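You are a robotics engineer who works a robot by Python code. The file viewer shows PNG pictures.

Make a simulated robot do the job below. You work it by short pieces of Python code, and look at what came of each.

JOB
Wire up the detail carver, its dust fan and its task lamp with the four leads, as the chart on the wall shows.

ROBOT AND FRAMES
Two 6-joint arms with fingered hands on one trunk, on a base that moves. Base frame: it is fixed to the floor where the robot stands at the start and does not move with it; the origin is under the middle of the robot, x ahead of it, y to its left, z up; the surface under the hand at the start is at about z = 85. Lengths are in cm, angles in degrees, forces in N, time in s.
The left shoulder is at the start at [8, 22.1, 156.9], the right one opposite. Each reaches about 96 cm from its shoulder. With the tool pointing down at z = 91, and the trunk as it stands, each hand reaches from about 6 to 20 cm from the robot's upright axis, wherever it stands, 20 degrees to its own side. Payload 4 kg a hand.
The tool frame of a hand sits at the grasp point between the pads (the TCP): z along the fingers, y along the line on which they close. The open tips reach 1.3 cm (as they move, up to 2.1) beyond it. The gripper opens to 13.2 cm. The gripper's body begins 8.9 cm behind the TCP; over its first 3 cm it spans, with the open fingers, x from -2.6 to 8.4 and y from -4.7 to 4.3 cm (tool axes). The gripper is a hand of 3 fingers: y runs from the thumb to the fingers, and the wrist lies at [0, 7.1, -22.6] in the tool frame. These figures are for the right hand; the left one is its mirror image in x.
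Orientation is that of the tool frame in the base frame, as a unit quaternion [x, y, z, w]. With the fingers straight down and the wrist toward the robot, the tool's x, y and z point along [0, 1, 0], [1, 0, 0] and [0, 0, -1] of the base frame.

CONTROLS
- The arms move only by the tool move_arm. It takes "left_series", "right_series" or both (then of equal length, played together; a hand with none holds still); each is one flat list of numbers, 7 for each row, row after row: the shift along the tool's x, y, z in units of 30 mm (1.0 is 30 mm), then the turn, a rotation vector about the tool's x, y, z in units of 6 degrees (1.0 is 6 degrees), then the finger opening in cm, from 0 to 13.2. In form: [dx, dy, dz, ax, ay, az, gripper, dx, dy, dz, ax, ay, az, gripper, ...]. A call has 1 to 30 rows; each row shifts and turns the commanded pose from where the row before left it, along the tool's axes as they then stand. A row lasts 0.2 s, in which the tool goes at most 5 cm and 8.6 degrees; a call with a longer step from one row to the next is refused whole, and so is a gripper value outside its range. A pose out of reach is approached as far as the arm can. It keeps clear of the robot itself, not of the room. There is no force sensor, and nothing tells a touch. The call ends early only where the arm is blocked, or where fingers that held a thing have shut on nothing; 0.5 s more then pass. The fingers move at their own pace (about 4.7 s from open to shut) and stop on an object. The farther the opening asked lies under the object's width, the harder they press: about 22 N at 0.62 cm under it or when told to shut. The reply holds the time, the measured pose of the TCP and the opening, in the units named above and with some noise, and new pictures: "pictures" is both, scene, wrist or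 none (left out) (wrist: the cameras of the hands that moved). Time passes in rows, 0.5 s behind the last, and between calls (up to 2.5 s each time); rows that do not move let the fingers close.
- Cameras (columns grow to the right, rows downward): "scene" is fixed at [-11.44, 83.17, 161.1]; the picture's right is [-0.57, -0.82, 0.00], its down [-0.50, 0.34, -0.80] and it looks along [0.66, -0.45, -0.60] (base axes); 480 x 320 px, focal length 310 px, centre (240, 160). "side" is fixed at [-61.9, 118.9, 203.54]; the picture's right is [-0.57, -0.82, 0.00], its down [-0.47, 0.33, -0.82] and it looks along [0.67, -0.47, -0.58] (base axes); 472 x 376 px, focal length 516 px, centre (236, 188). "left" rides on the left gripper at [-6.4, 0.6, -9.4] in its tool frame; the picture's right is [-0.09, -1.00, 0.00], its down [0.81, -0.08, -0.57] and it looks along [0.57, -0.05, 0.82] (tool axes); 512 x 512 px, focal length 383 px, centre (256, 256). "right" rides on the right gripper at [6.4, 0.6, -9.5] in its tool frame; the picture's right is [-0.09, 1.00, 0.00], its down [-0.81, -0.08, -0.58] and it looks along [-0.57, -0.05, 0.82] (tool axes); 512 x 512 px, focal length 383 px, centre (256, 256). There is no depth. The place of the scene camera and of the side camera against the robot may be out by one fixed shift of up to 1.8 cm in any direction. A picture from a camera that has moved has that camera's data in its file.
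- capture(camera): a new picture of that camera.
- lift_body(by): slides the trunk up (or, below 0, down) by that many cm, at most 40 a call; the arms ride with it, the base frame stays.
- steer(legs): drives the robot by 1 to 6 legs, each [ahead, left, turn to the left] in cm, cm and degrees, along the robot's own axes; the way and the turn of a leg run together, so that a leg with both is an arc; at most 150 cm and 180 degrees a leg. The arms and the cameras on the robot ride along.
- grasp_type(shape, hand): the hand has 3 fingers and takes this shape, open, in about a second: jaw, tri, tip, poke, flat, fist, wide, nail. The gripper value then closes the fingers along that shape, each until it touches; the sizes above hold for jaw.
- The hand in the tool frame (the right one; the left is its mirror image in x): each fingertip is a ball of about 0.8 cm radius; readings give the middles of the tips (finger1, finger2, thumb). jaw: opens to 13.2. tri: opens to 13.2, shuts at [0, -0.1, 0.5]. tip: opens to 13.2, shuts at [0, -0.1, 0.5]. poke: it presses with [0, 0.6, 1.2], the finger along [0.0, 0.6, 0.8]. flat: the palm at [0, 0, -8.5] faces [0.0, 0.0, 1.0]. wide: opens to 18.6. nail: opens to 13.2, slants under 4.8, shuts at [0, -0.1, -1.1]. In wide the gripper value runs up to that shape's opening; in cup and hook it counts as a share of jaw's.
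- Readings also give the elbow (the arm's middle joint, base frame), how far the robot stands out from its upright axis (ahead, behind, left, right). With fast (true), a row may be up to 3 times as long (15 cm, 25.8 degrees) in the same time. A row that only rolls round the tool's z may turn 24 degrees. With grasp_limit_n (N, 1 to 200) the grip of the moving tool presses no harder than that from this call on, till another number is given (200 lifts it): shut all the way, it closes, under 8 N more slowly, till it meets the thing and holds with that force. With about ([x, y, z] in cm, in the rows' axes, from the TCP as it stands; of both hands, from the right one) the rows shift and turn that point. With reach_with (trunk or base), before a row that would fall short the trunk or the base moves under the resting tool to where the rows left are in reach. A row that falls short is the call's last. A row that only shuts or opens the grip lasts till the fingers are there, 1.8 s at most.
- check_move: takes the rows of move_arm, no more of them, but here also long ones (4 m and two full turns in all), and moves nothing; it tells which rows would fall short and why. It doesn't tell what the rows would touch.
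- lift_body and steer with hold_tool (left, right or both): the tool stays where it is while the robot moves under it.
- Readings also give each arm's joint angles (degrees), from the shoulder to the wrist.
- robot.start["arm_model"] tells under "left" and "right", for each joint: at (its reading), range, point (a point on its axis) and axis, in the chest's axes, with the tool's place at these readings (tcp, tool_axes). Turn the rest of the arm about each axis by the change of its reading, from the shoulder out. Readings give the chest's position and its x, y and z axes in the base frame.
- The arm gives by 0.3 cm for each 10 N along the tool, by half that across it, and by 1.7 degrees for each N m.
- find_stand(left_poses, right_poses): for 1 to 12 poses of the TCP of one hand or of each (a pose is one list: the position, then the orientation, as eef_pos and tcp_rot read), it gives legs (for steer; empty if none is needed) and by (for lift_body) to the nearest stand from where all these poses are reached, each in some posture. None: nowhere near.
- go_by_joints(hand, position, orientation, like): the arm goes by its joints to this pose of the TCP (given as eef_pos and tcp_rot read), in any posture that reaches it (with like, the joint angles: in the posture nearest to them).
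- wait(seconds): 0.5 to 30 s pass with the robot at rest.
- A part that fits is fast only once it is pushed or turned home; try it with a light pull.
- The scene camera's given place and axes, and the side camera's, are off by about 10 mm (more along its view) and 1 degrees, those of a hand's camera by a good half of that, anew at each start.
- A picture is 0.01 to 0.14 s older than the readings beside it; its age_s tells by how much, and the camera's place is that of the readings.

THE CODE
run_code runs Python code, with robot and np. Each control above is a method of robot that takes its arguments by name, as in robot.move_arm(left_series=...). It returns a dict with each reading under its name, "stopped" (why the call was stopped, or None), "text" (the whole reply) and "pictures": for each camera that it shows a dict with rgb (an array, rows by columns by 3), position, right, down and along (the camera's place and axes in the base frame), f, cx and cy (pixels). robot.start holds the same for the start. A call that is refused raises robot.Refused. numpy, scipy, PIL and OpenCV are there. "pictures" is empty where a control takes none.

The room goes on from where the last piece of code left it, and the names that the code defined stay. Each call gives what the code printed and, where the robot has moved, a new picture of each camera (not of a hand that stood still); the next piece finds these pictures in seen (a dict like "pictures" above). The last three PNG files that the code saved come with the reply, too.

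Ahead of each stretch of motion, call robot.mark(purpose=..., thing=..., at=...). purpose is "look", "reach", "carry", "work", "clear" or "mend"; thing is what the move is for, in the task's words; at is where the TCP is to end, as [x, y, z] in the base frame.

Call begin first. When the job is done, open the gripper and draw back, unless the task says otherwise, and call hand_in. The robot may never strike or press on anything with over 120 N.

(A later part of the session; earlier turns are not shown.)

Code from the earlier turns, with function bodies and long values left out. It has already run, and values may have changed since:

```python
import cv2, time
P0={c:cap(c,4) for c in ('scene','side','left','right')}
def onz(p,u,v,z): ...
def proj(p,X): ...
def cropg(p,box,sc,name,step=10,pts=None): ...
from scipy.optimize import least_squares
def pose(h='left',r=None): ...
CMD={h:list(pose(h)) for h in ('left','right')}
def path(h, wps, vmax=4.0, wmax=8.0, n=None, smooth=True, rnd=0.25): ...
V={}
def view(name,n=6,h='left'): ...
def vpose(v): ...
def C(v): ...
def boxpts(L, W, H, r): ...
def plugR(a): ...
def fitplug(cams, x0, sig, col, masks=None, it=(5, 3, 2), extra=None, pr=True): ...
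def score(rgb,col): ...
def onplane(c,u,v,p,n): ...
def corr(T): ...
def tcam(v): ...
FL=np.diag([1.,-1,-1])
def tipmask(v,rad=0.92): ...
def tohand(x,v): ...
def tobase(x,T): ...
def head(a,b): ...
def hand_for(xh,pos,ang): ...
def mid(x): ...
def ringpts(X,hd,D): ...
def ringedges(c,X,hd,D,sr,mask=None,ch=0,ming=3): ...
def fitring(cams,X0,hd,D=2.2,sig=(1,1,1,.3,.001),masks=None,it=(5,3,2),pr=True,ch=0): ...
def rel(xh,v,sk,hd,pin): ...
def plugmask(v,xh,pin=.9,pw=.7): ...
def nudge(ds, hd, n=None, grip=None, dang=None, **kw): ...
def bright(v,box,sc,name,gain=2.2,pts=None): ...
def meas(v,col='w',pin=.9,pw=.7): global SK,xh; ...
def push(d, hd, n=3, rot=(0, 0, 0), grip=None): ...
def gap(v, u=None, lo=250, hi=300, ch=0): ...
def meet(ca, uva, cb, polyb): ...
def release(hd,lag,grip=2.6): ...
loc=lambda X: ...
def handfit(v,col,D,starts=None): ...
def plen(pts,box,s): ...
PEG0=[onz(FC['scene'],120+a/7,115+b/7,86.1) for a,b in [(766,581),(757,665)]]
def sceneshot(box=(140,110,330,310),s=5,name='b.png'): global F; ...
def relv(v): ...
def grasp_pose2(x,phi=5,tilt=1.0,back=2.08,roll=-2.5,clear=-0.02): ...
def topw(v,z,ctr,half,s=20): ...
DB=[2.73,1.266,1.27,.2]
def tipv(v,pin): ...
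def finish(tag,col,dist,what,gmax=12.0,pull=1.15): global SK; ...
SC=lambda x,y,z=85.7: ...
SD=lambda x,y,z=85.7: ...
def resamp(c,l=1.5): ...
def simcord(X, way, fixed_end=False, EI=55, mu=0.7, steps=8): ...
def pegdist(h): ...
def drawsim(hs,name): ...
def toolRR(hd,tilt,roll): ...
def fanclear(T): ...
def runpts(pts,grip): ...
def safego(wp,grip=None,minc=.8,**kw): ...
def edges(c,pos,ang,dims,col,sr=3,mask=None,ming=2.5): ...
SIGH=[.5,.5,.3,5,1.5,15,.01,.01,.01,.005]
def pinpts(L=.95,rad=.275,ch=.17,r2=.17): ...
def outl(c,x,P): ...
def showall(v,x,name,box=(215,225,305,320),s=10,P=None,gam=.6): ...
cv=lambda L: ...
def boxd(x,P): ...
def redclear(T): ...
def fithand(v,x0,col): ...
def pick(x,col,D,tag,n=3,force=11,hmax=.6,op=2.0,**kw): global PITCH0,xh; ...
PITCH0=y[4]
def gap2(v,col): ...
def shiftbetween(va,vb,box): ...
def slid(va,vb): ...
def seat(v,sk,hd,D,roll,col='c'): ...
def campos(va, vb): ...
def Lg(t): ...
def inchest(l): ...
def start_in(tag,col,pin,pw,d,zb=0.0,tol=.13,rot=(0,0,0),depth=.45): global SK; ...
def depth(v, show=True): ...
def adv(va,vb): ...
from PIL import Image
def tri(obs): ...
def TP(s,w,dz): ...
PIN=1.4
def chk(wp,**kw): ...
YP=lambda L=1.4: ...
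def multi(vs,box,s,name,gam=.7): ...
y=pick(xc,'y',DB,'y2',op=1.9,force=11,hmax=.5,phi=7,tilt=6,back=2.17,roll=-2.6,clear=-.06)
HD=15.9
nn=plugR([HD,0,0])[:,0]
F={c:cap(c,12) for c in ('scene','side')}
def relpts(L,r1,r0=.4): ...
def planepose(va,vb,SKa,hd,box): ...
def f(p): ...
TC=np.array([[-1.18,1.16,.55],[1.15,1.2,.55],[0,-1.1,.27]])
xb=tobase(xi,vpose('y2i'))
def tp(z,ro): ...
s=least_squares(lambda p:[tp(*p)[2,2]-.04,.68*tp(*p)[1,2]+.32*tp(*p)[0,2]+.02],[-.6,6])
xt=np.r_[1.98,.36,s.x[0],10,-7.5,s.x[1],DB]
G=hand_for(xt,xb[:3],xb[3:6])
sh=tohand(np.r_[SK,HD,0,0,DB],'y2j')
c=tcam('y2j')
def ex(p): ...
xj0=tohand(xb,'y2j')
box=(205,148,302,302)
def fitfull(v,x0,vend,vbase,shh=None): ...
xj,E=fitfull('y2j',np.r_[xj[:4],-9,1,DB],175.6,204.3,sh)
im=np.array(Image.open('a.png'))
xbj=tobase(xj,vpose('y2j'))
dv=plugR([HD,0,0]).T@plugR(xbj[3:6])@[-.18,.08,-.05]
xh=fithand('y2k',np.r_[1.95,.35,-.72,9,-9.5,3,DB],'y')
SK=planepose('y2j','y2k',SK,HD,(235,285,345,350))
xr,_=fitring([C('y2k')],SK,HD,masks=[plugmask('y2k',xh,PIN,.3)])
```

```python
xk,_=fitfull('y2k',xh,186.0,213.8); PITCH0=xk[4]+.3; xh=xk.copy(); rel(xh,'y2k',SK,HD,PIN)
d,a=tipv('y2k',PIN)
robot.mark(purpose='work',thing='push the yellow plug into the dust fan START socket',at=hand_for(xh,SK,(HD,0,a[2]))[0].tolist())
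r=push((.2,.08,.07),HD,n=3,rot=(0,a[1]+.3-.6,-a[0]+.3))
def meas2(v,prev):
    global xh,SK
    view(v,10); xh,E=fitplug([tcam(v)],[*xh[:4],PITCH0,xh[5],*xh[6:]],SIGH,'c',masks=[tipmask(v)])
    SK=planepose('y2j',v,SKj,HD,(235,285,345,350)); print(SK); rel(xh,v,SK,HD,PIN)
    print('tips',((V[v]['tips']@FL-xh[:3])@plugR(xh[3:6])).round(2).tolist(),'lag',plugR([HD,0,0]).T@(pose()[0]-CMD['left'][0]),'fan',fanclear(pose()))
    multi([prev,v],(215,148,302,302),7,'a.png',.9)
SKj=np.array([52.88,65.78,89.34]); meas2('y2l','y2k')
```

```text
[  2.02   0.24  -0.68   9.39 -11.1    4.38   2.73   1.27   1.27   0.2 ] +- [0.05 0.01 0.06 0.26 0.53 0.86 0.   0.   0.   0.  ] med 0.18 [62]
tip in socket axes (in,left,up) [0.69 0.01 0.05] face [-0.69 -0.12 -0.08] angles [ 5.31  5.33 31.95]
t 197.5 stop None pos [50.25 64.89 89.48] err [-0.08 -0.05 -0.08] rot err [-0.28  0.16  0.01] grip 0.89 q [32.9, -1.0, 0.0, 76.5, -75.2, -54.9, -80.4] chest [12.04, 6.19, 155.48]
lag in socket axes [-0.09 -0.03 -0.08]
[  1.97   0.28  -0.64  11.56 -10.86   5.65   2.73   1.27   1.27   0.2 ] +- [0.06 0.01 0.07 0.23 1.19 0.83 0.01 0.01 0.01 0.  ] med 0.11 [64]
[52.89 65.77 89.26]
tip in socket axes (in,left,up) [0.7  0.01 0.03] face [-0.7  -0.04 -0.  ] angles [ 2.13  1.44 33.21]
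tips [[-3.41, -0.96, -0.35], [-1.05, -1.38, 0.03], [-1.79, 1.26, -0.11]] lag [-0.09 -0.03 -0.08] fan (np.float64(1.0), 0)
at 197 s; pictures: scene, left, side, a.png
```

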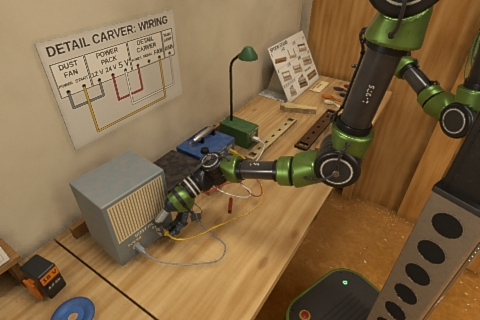

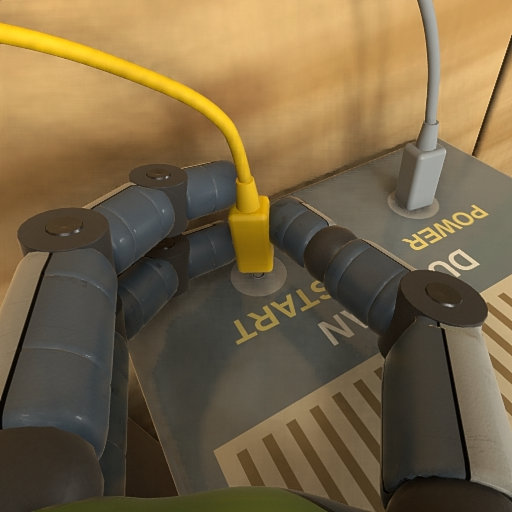

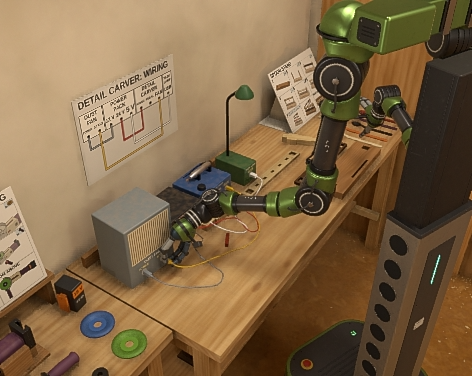

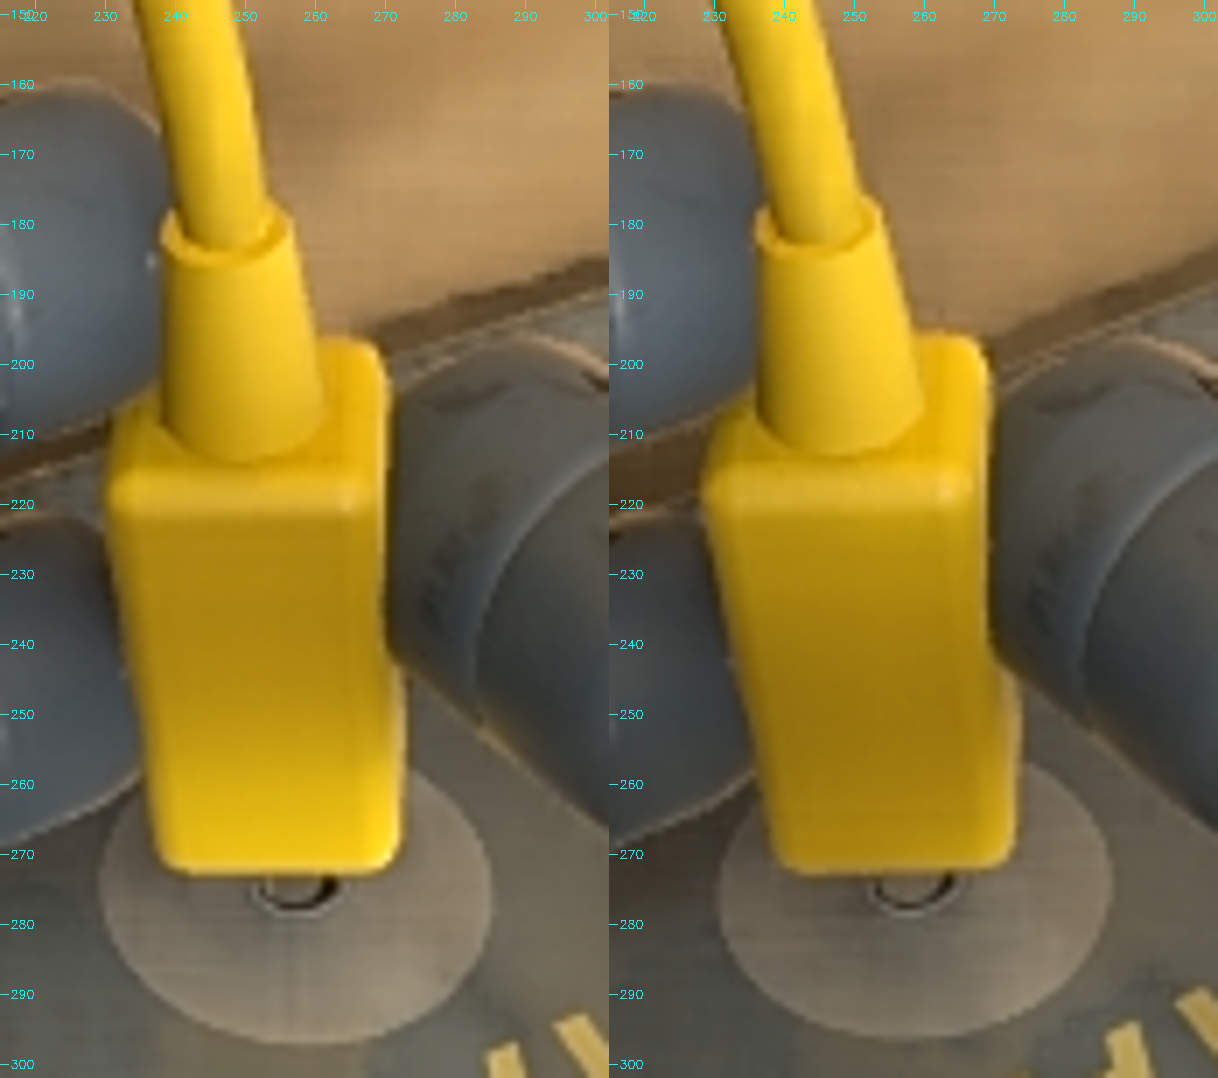

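```python
r=nudge([(.08,.07,.03),(.3,.09,.04),(.55,.09,.04),(.8,.09,.04),(1.05,.09,.04),(1.25,.09,.04),(1.42,.09,.04)],HD,grasp_limit_n=200)
meas2('y2m','y2l'); depth('y2m')
```

```text
t 199.0 stop None pos [50.75 65.15 89.42] err [-0.92 -0.26 -0.18] rot err [-0.18  0.6   0.13] grip 0.9 q [32.7, 0.6, 0.0, 74.6, -75.2, -55.3, -80.4] chest [11.93, 6.12, 155.39]
[  1.88   0.11  -0.46  11.45 -11.51   8.68   2.73   1.28   1.27   0.2 ] +- [0.07 0.01 0.08 0.33 1.28 1.01 0.01 0.01 0.01 0.  ] med 0.1 [52]
[52.75 65.65 89.19]
tip in socket axes (in,left,up) [1.27 0.01 0.06] face [-0.13 -0.05  0.05] angles [ 2.46  0.42 36.48]
tips [[-3.25, -0.87, -0.5], [-0.98, -1.35, -0.1], [-1.69, 1.11, -0.3]] lag [-0.96 -0.   -0.18] fan (np.float64(0.45), 0)
at 199 s; pictures: scene, left, side, a.png, b.png
```

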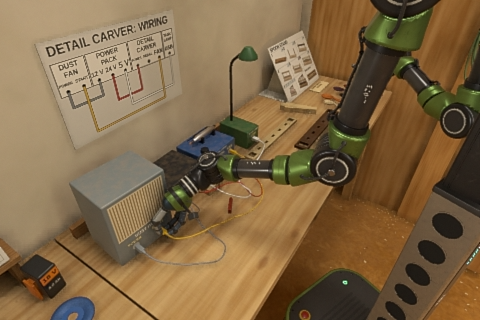

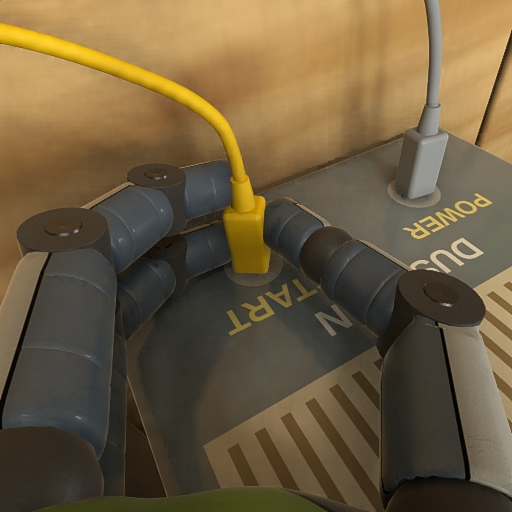

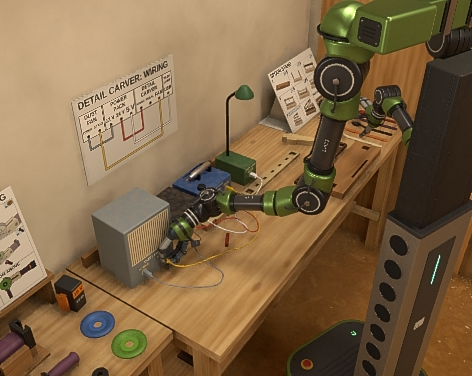

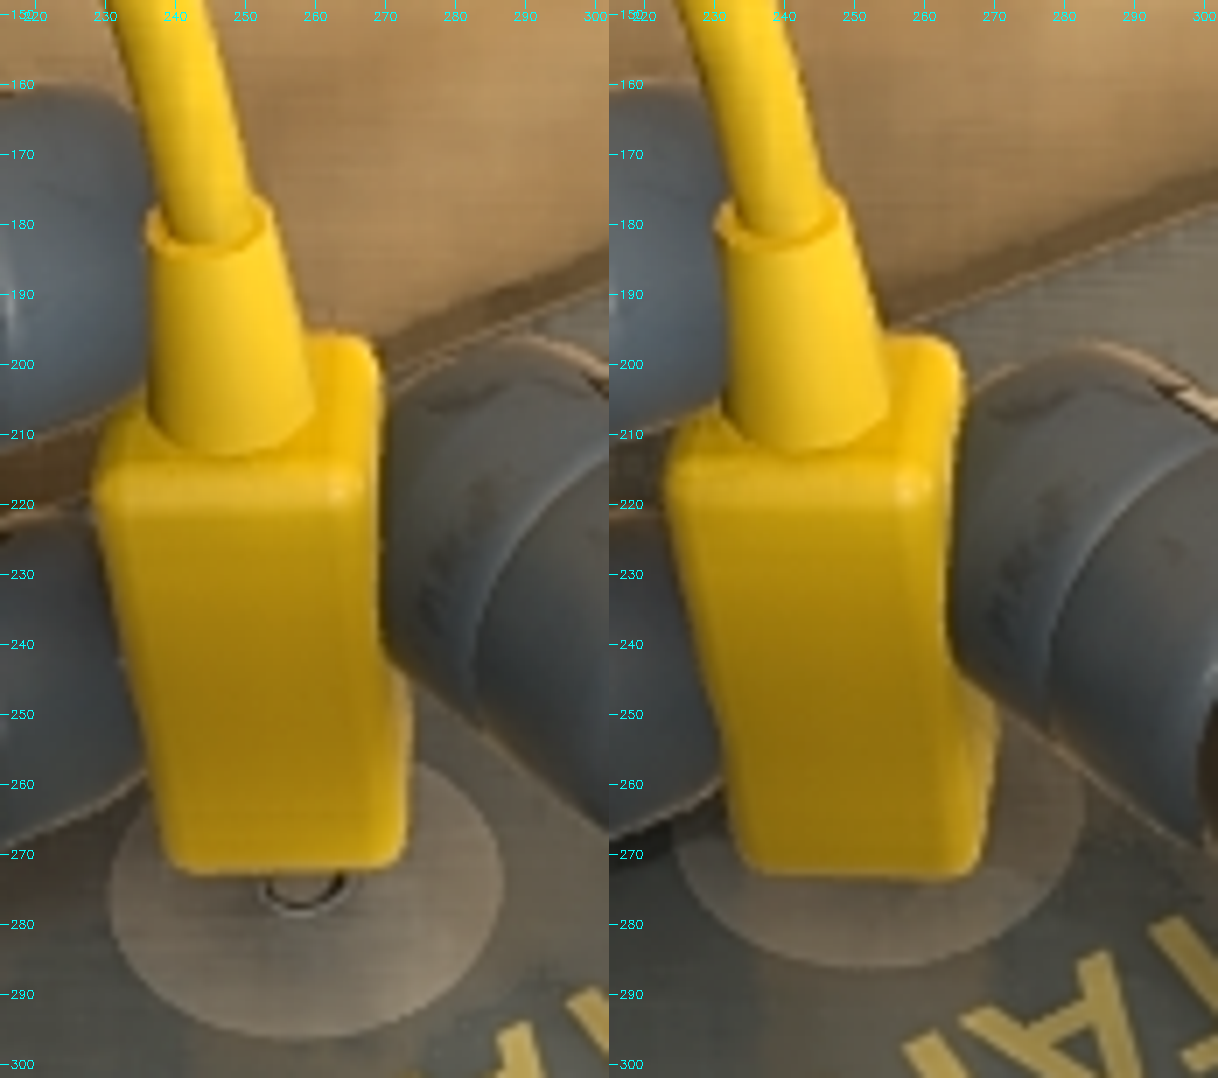

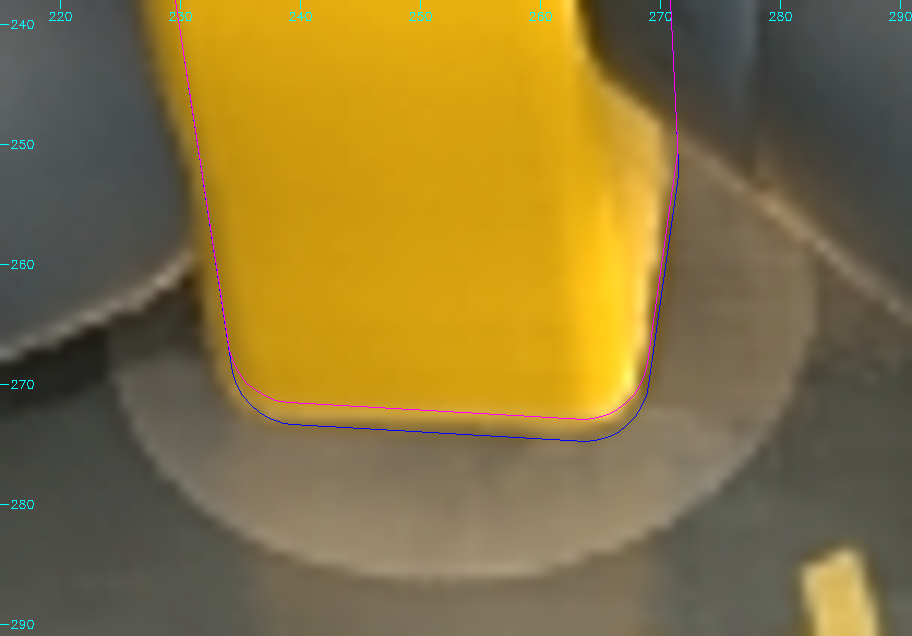

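```python
r=nudge([(.1,.04,.01),(.2,.06,.02)],HD)
meas2('y2n','y2m'); depth('y2n'); adv('y2m','y2n')
```

```text
t 199.6 stop None pos [50.77 65.17 89.42] err [-1.08 -0.36 -0.2 ] rot err [-0.44  0.79  0.29] grip 0.93 q [32.6, 0.8, 0.0, 74.4, -75.2, -55.5, -80.6] chest [11.78, 5.98, 155.29]
[  1.86   0.1   -0.45  11.52 -11.2    8.85   2.73   1.28   1.27   0.2 ] +- [0.07 0.01 0.08 0.35 1.28 1.07 0.01 0.01 0.01 0.  ] med 0.1 [49]
[52.74 65.66 89.19]
tip in socket axes (in,left,up) [1.28 0.01 0.06] face [-0.12 -0.05  0.05] angles [ 2.54  0.47 36.45]
tips [[-3.23, -0.86, -0.5], [-0.96, -1.34, -0.1], [-1.67, 1.12, -0.31]] lag [-1.13 -0.05 -0.2 ] fan (np.float64(0.43), 0)
edge [-0.2 -0.1] face [-0.3 -0.2] went in by cm 0.005
at 200 s; pictures: scene, side, a.png, b.png
```

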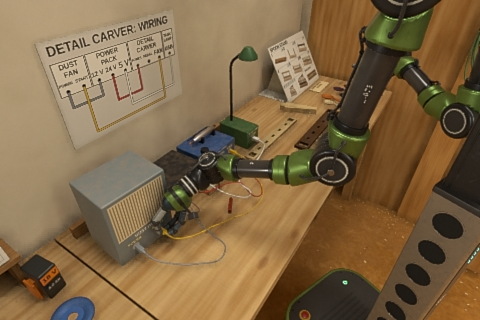

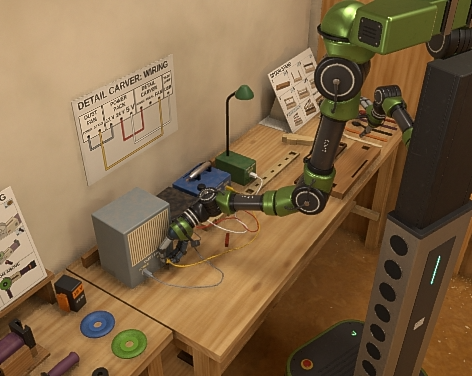

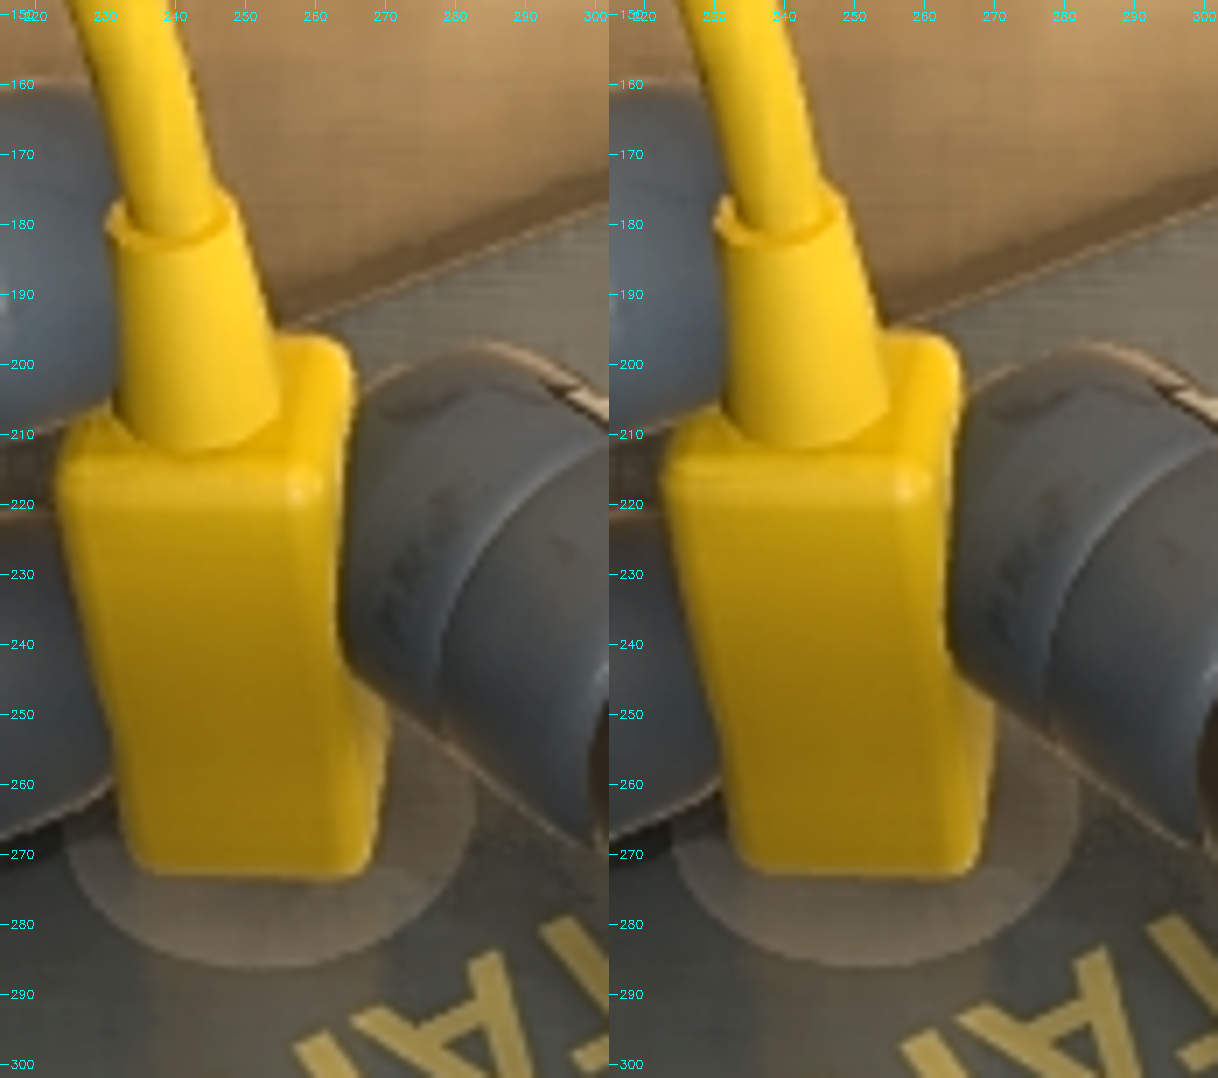

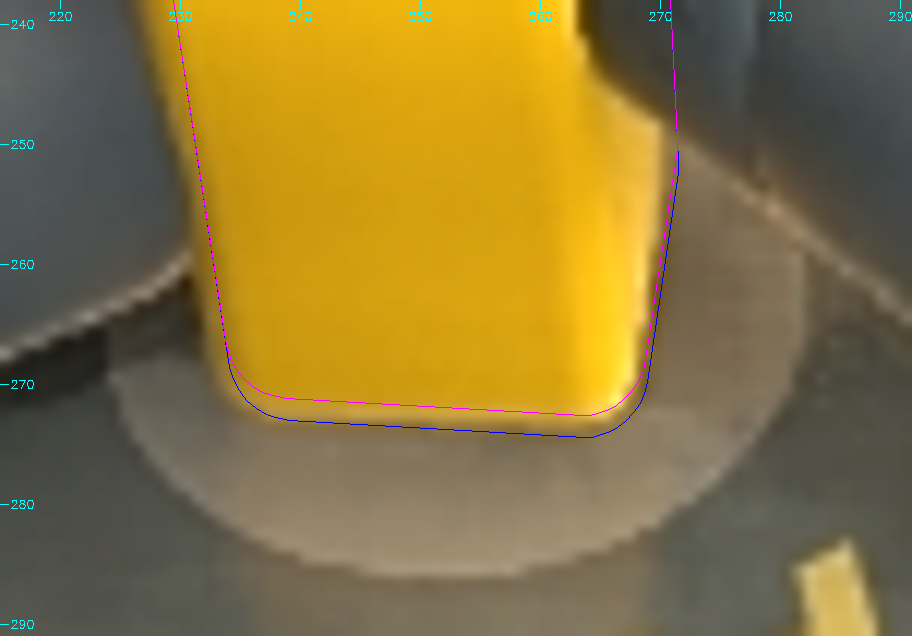

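```python
robot.mark(purpose='work',thing='light pull on the yellow plug in the fan START socket',at=(pose()[0]-nn*.3).tolist())
r=push((-1.45,0,0),HD,n=4)
meas2('y2o','y2n'); depth('y2o'); adv('y2n','y2o')
```

```text
t 200.8 stop None pos [50.78 65.23 89.64] err [0.33 0.1  0.02] rot err [-0.27  0.22 -0.21] grip 0.91 q [33.0, -0.4, 0.0, 76.2, -75.2, -54.8, -80.5] chest [12.16, 6.14, 155.39]
lag in socket axes [0.34 0.01 0.02]
[  2.02   0.13  -0.63  11.27 -11.86   9.42   2.72   1.28   1.27   0.2 ] +- [0.07 0.01 0.08 0.34 1.26 1.04 0.01 0.01 0.01 0.  ] med 0.1 [51]
[52.85 65.8  89.32]
tip in socket axes (in,left,up) [1.35 0.02 0.03] face [-0.05 -0.04  0.02] angles [ 2.12  0.37 37.06]
tips [[-3.41, -0.86, -0.37], [-1.14, -1.32, 0.05], [-1.87, 1.13, -0.19]] lag [0.34 0.01 0.02] fan (np.float64(0.4), 0)
edge [0.2 0.2] face [ 0.3 -0.6] went in by cm 0.041
at 201 s; pictures: scene, side, a.png, b.png
```

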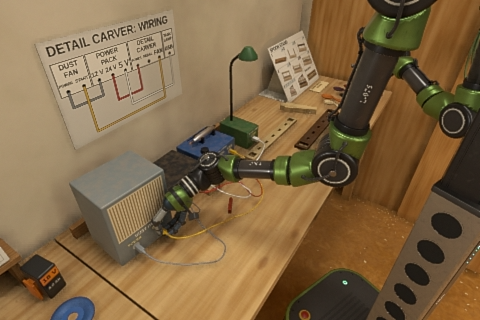

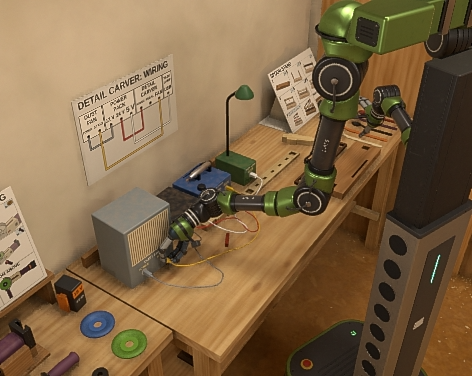

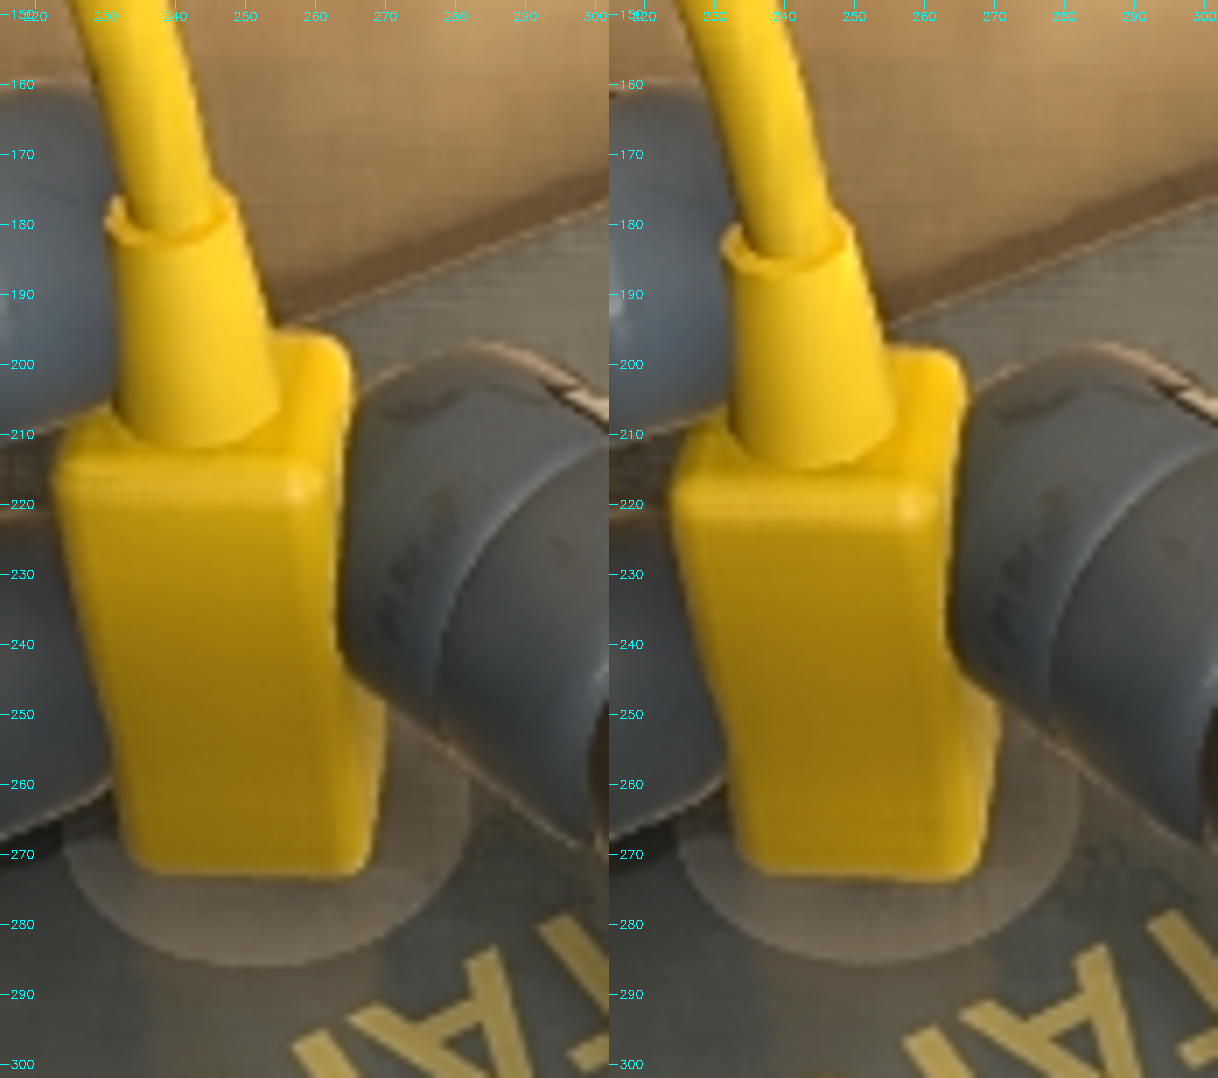

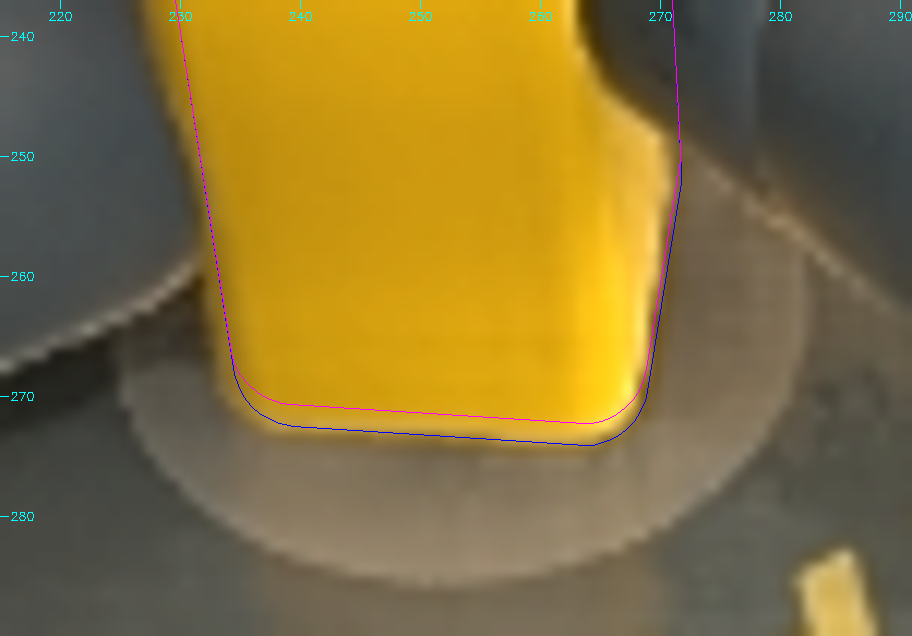

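```python
r=release(HD,.2,2.5)
p0,r0=CMD['left']
Gend=(np.array([43,43,101.]),toolRR(18,14,0))
wp=[(p0-r0[:,2]*3.2-nn*.3,r0),(p0-r0[:,2]*7-nn*4,toolRR(11,14,18)),Gend]
robot.mark(purpose='clear',thing='draw the hand back from the finished wiring',at=Gend[0].tolist())
pts=path('left',wp,vmax=2.6); g=np.clip(2.5+(np.arange(len(pts))-1)*1.3,2.5,13.2)
r=safego(wp,grip=g,vmax=2.6,minc=.4)
if r is not None:
    view('end',10); Image.fromarray(V['end']['rgb']).resize((1024,1024),Image.BICUBIC).save('a.png'); sceneshot((110,110,330,310),5); cropg(F['side'],(120,150,300,320),6,'c.png')
```

```text
t 201.9 stop None pos [50.54 65.12 89.64] err [-0.1  -0.06  0.02] rot err [-0.28  0.16  0.01] grip 2.61 q [33.0, -0.4, 0.0, 76.1, -75.2, -54.9, -80.4] chest [12.18, 6.08, 155.44]
12 left hand would fall short: row 11, 12 (row 11: the arm would meet the robot's body; short by 0.5 cm and 1.0 degrees; the last pose is in reach with the trunk moved by -10.0 cm; with reach_with the robot looks for a place from which the rows are in reach) fan (np.float64(0.89), 0)
NOT MOVED
at 202 s; pictures: scene, left, side
```

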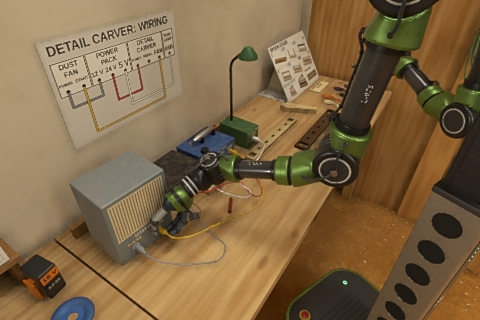

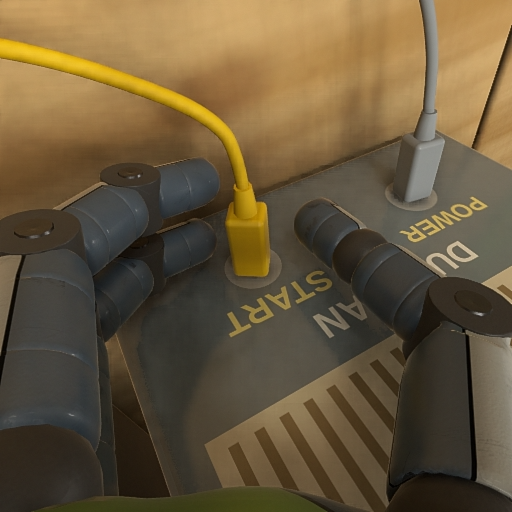

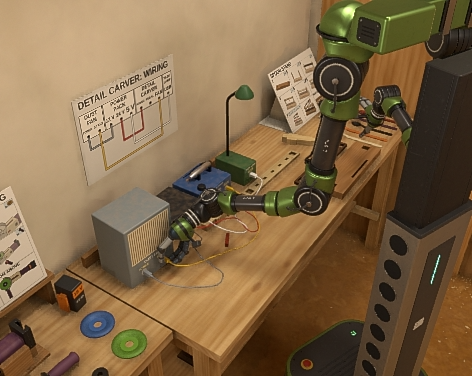

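```python
Gend=(np.array([46,47,101.]),toolRR(14,10,0))
wp=[(p0-r0[:,2]*3.2-nn*.3,r0),(p0-r0[:,2]*7-nn*3,toolRR(11,12,18)),Gend]
robot.mark(purpose='clear',thing='draw the hand back from the finished wiring',at=Gend[0].tolist())
pts=path('left',wp,vmax=2.4); g=np.clip(2.5+(np.arange(len(pts))-1)*1.4,2.5,13.2)
r=safego(wp,grip=g,vmax=2.4,minc=.4)
if r is not None:
    view('end',10); Image.fromarray(V['end']['rgb']).resize((1024,1024),Image.BICUBIC).save('a.png'); sceneshot((110,110,330,310),5); cropg(F['side'],(120,150,300,320),6,'c.png')
```

```text
11 every row is in reach fan (np.float64(0.86), 0)
t 204.7 stop None pos [ 46.06  46.85 100.91] err [ 0.06 -0.15 -0.09] rot err [-0.29  0.14 -0.3 ] grip 13.04 q [24.5, -17.7, 0.0, 121.9, -37.2, -86.7, -101.0] chest [12.13, 6.03, 155.43]
at 205 s; pictures: scene, left, side, a.png, b.png, c.png
```

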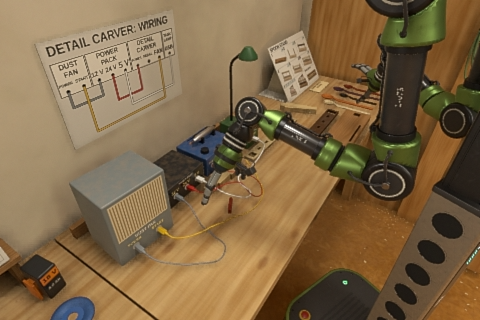

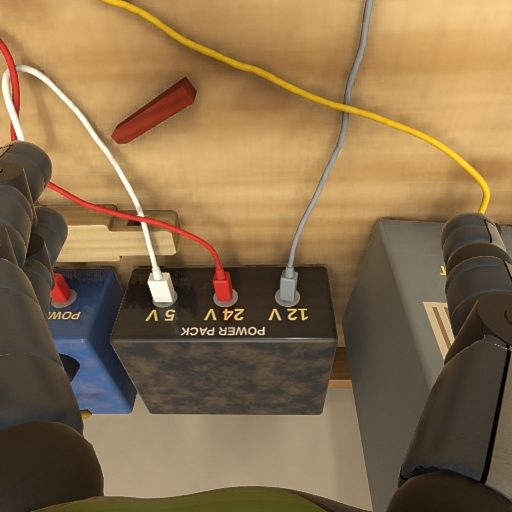

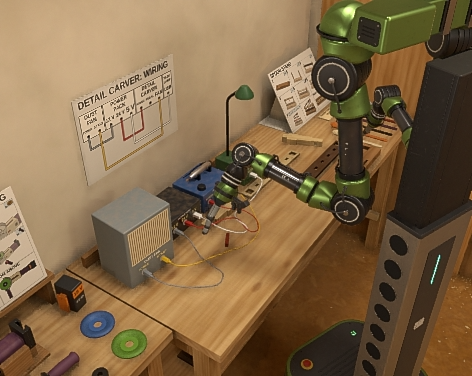

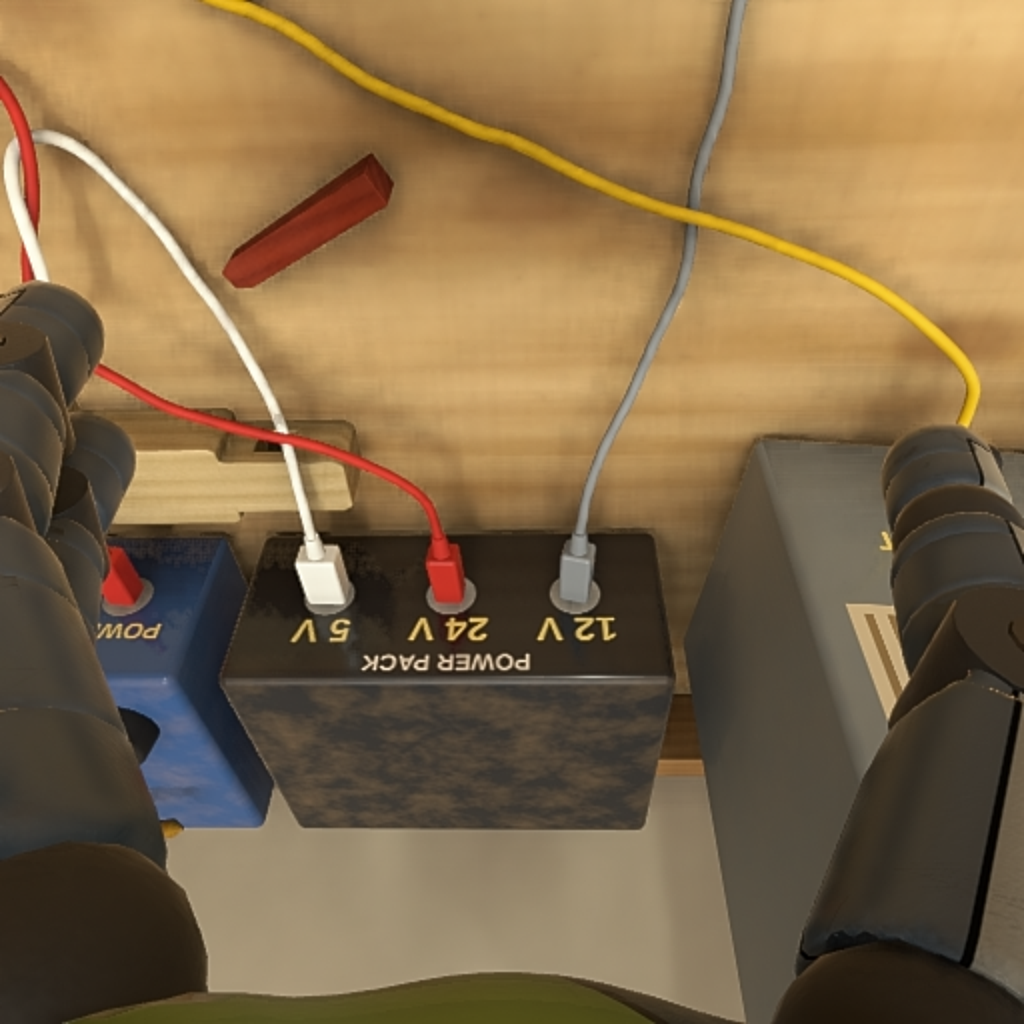

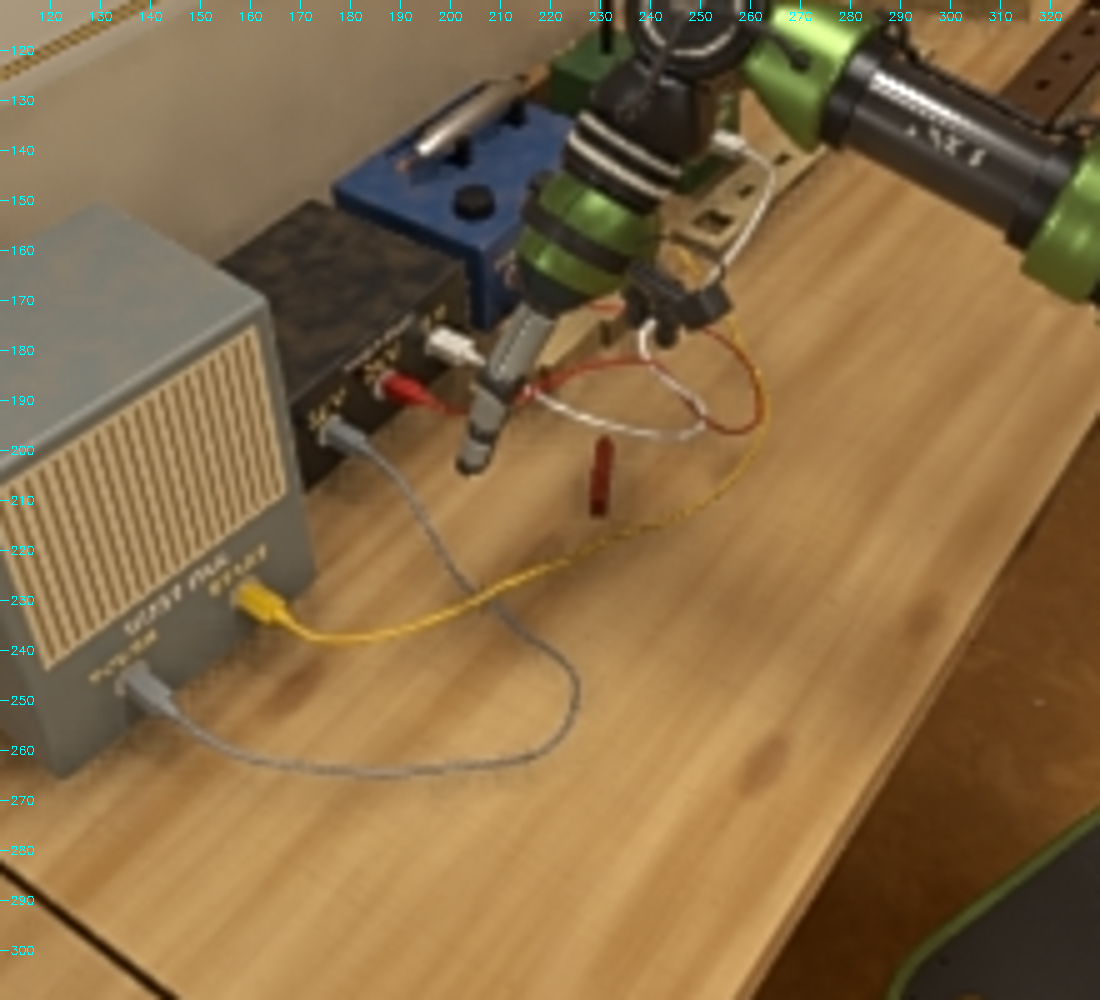

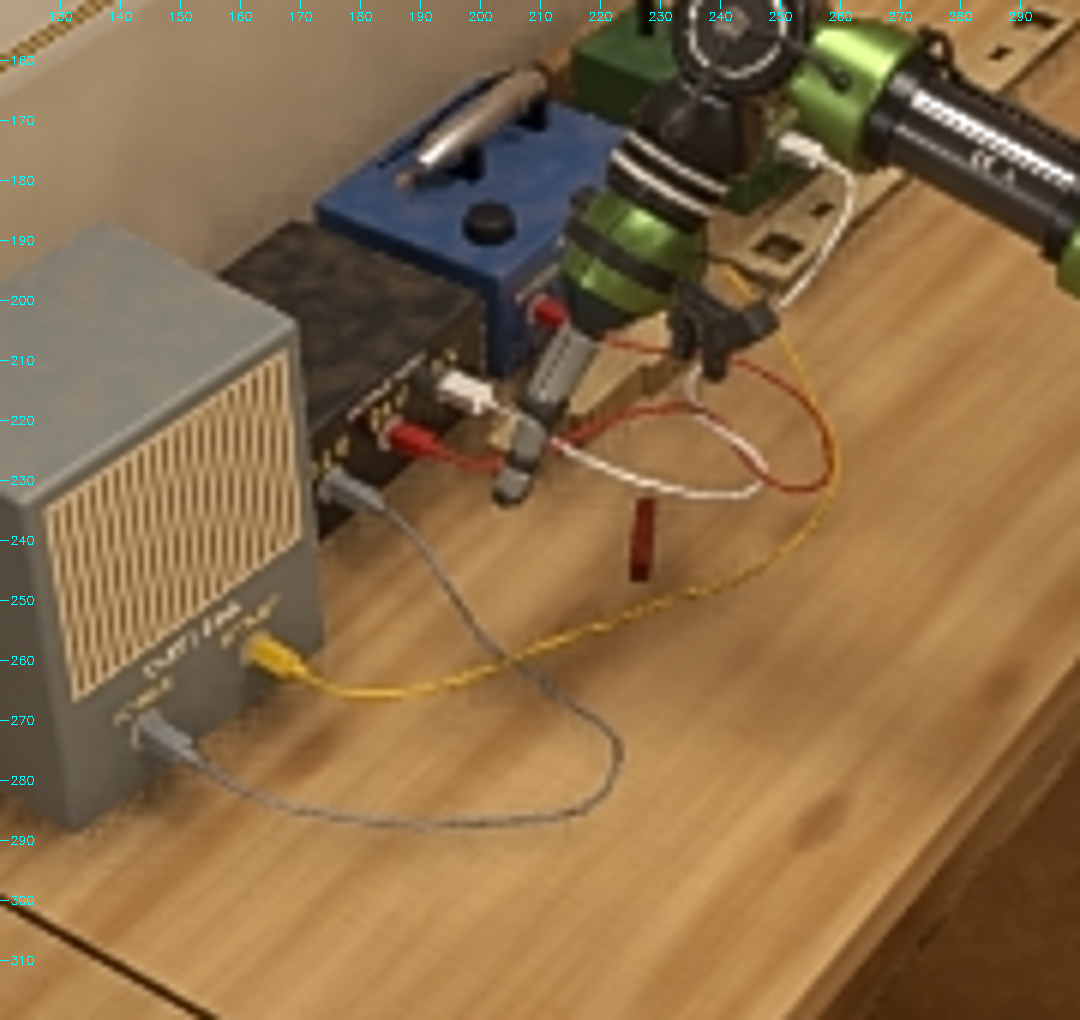

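```python
cropg(F['scene'],(30,25,190,155),7,'a.png')
ims=[]
for k in ('scene','side'):
    a=np.array(Image.fromarray(np.asarray(P0[k]['rgb']).astype(np.uint8)).resize((760,int(760*P0[k]['rgb'].shape[0]/P0[k]['rgb'].shape[1])),Image.BICUBIC))
    b=np.array(Image.fromarray(np.asarray(F[k]['rgb']).astype(np.uint8)).resize(a.shape[1::-1],Image.BICUBIC)); ims.append(np.hstack([a,b]))
Image.fromarray(np.vstack(ims)).save('b.png')
cropg(V['end'],(0,250,320,345),4,'c.png',20)
c=C('end'); a=onz(c,376/2,187/2,86.15); b=onz(c,230/2,279/2,86.1); print('peg',a,b,np.degrees(np.arctan2(*(b-a)[[1,0]])),'shift',np.linalg.norm((a+b)/2-(PEG0[0]+PEG0[1])/2))
print(proj(c,np.array([73.6,26.2,89.3])))
```

```text
peg [49.18 43.08 86.15] [54.09 38.9  86.1 ] -40.40845652892681 shift 0.3494487920814911
[-53.69 298.58]
at 205 s; pictures: a.png, b.png, c.png
```

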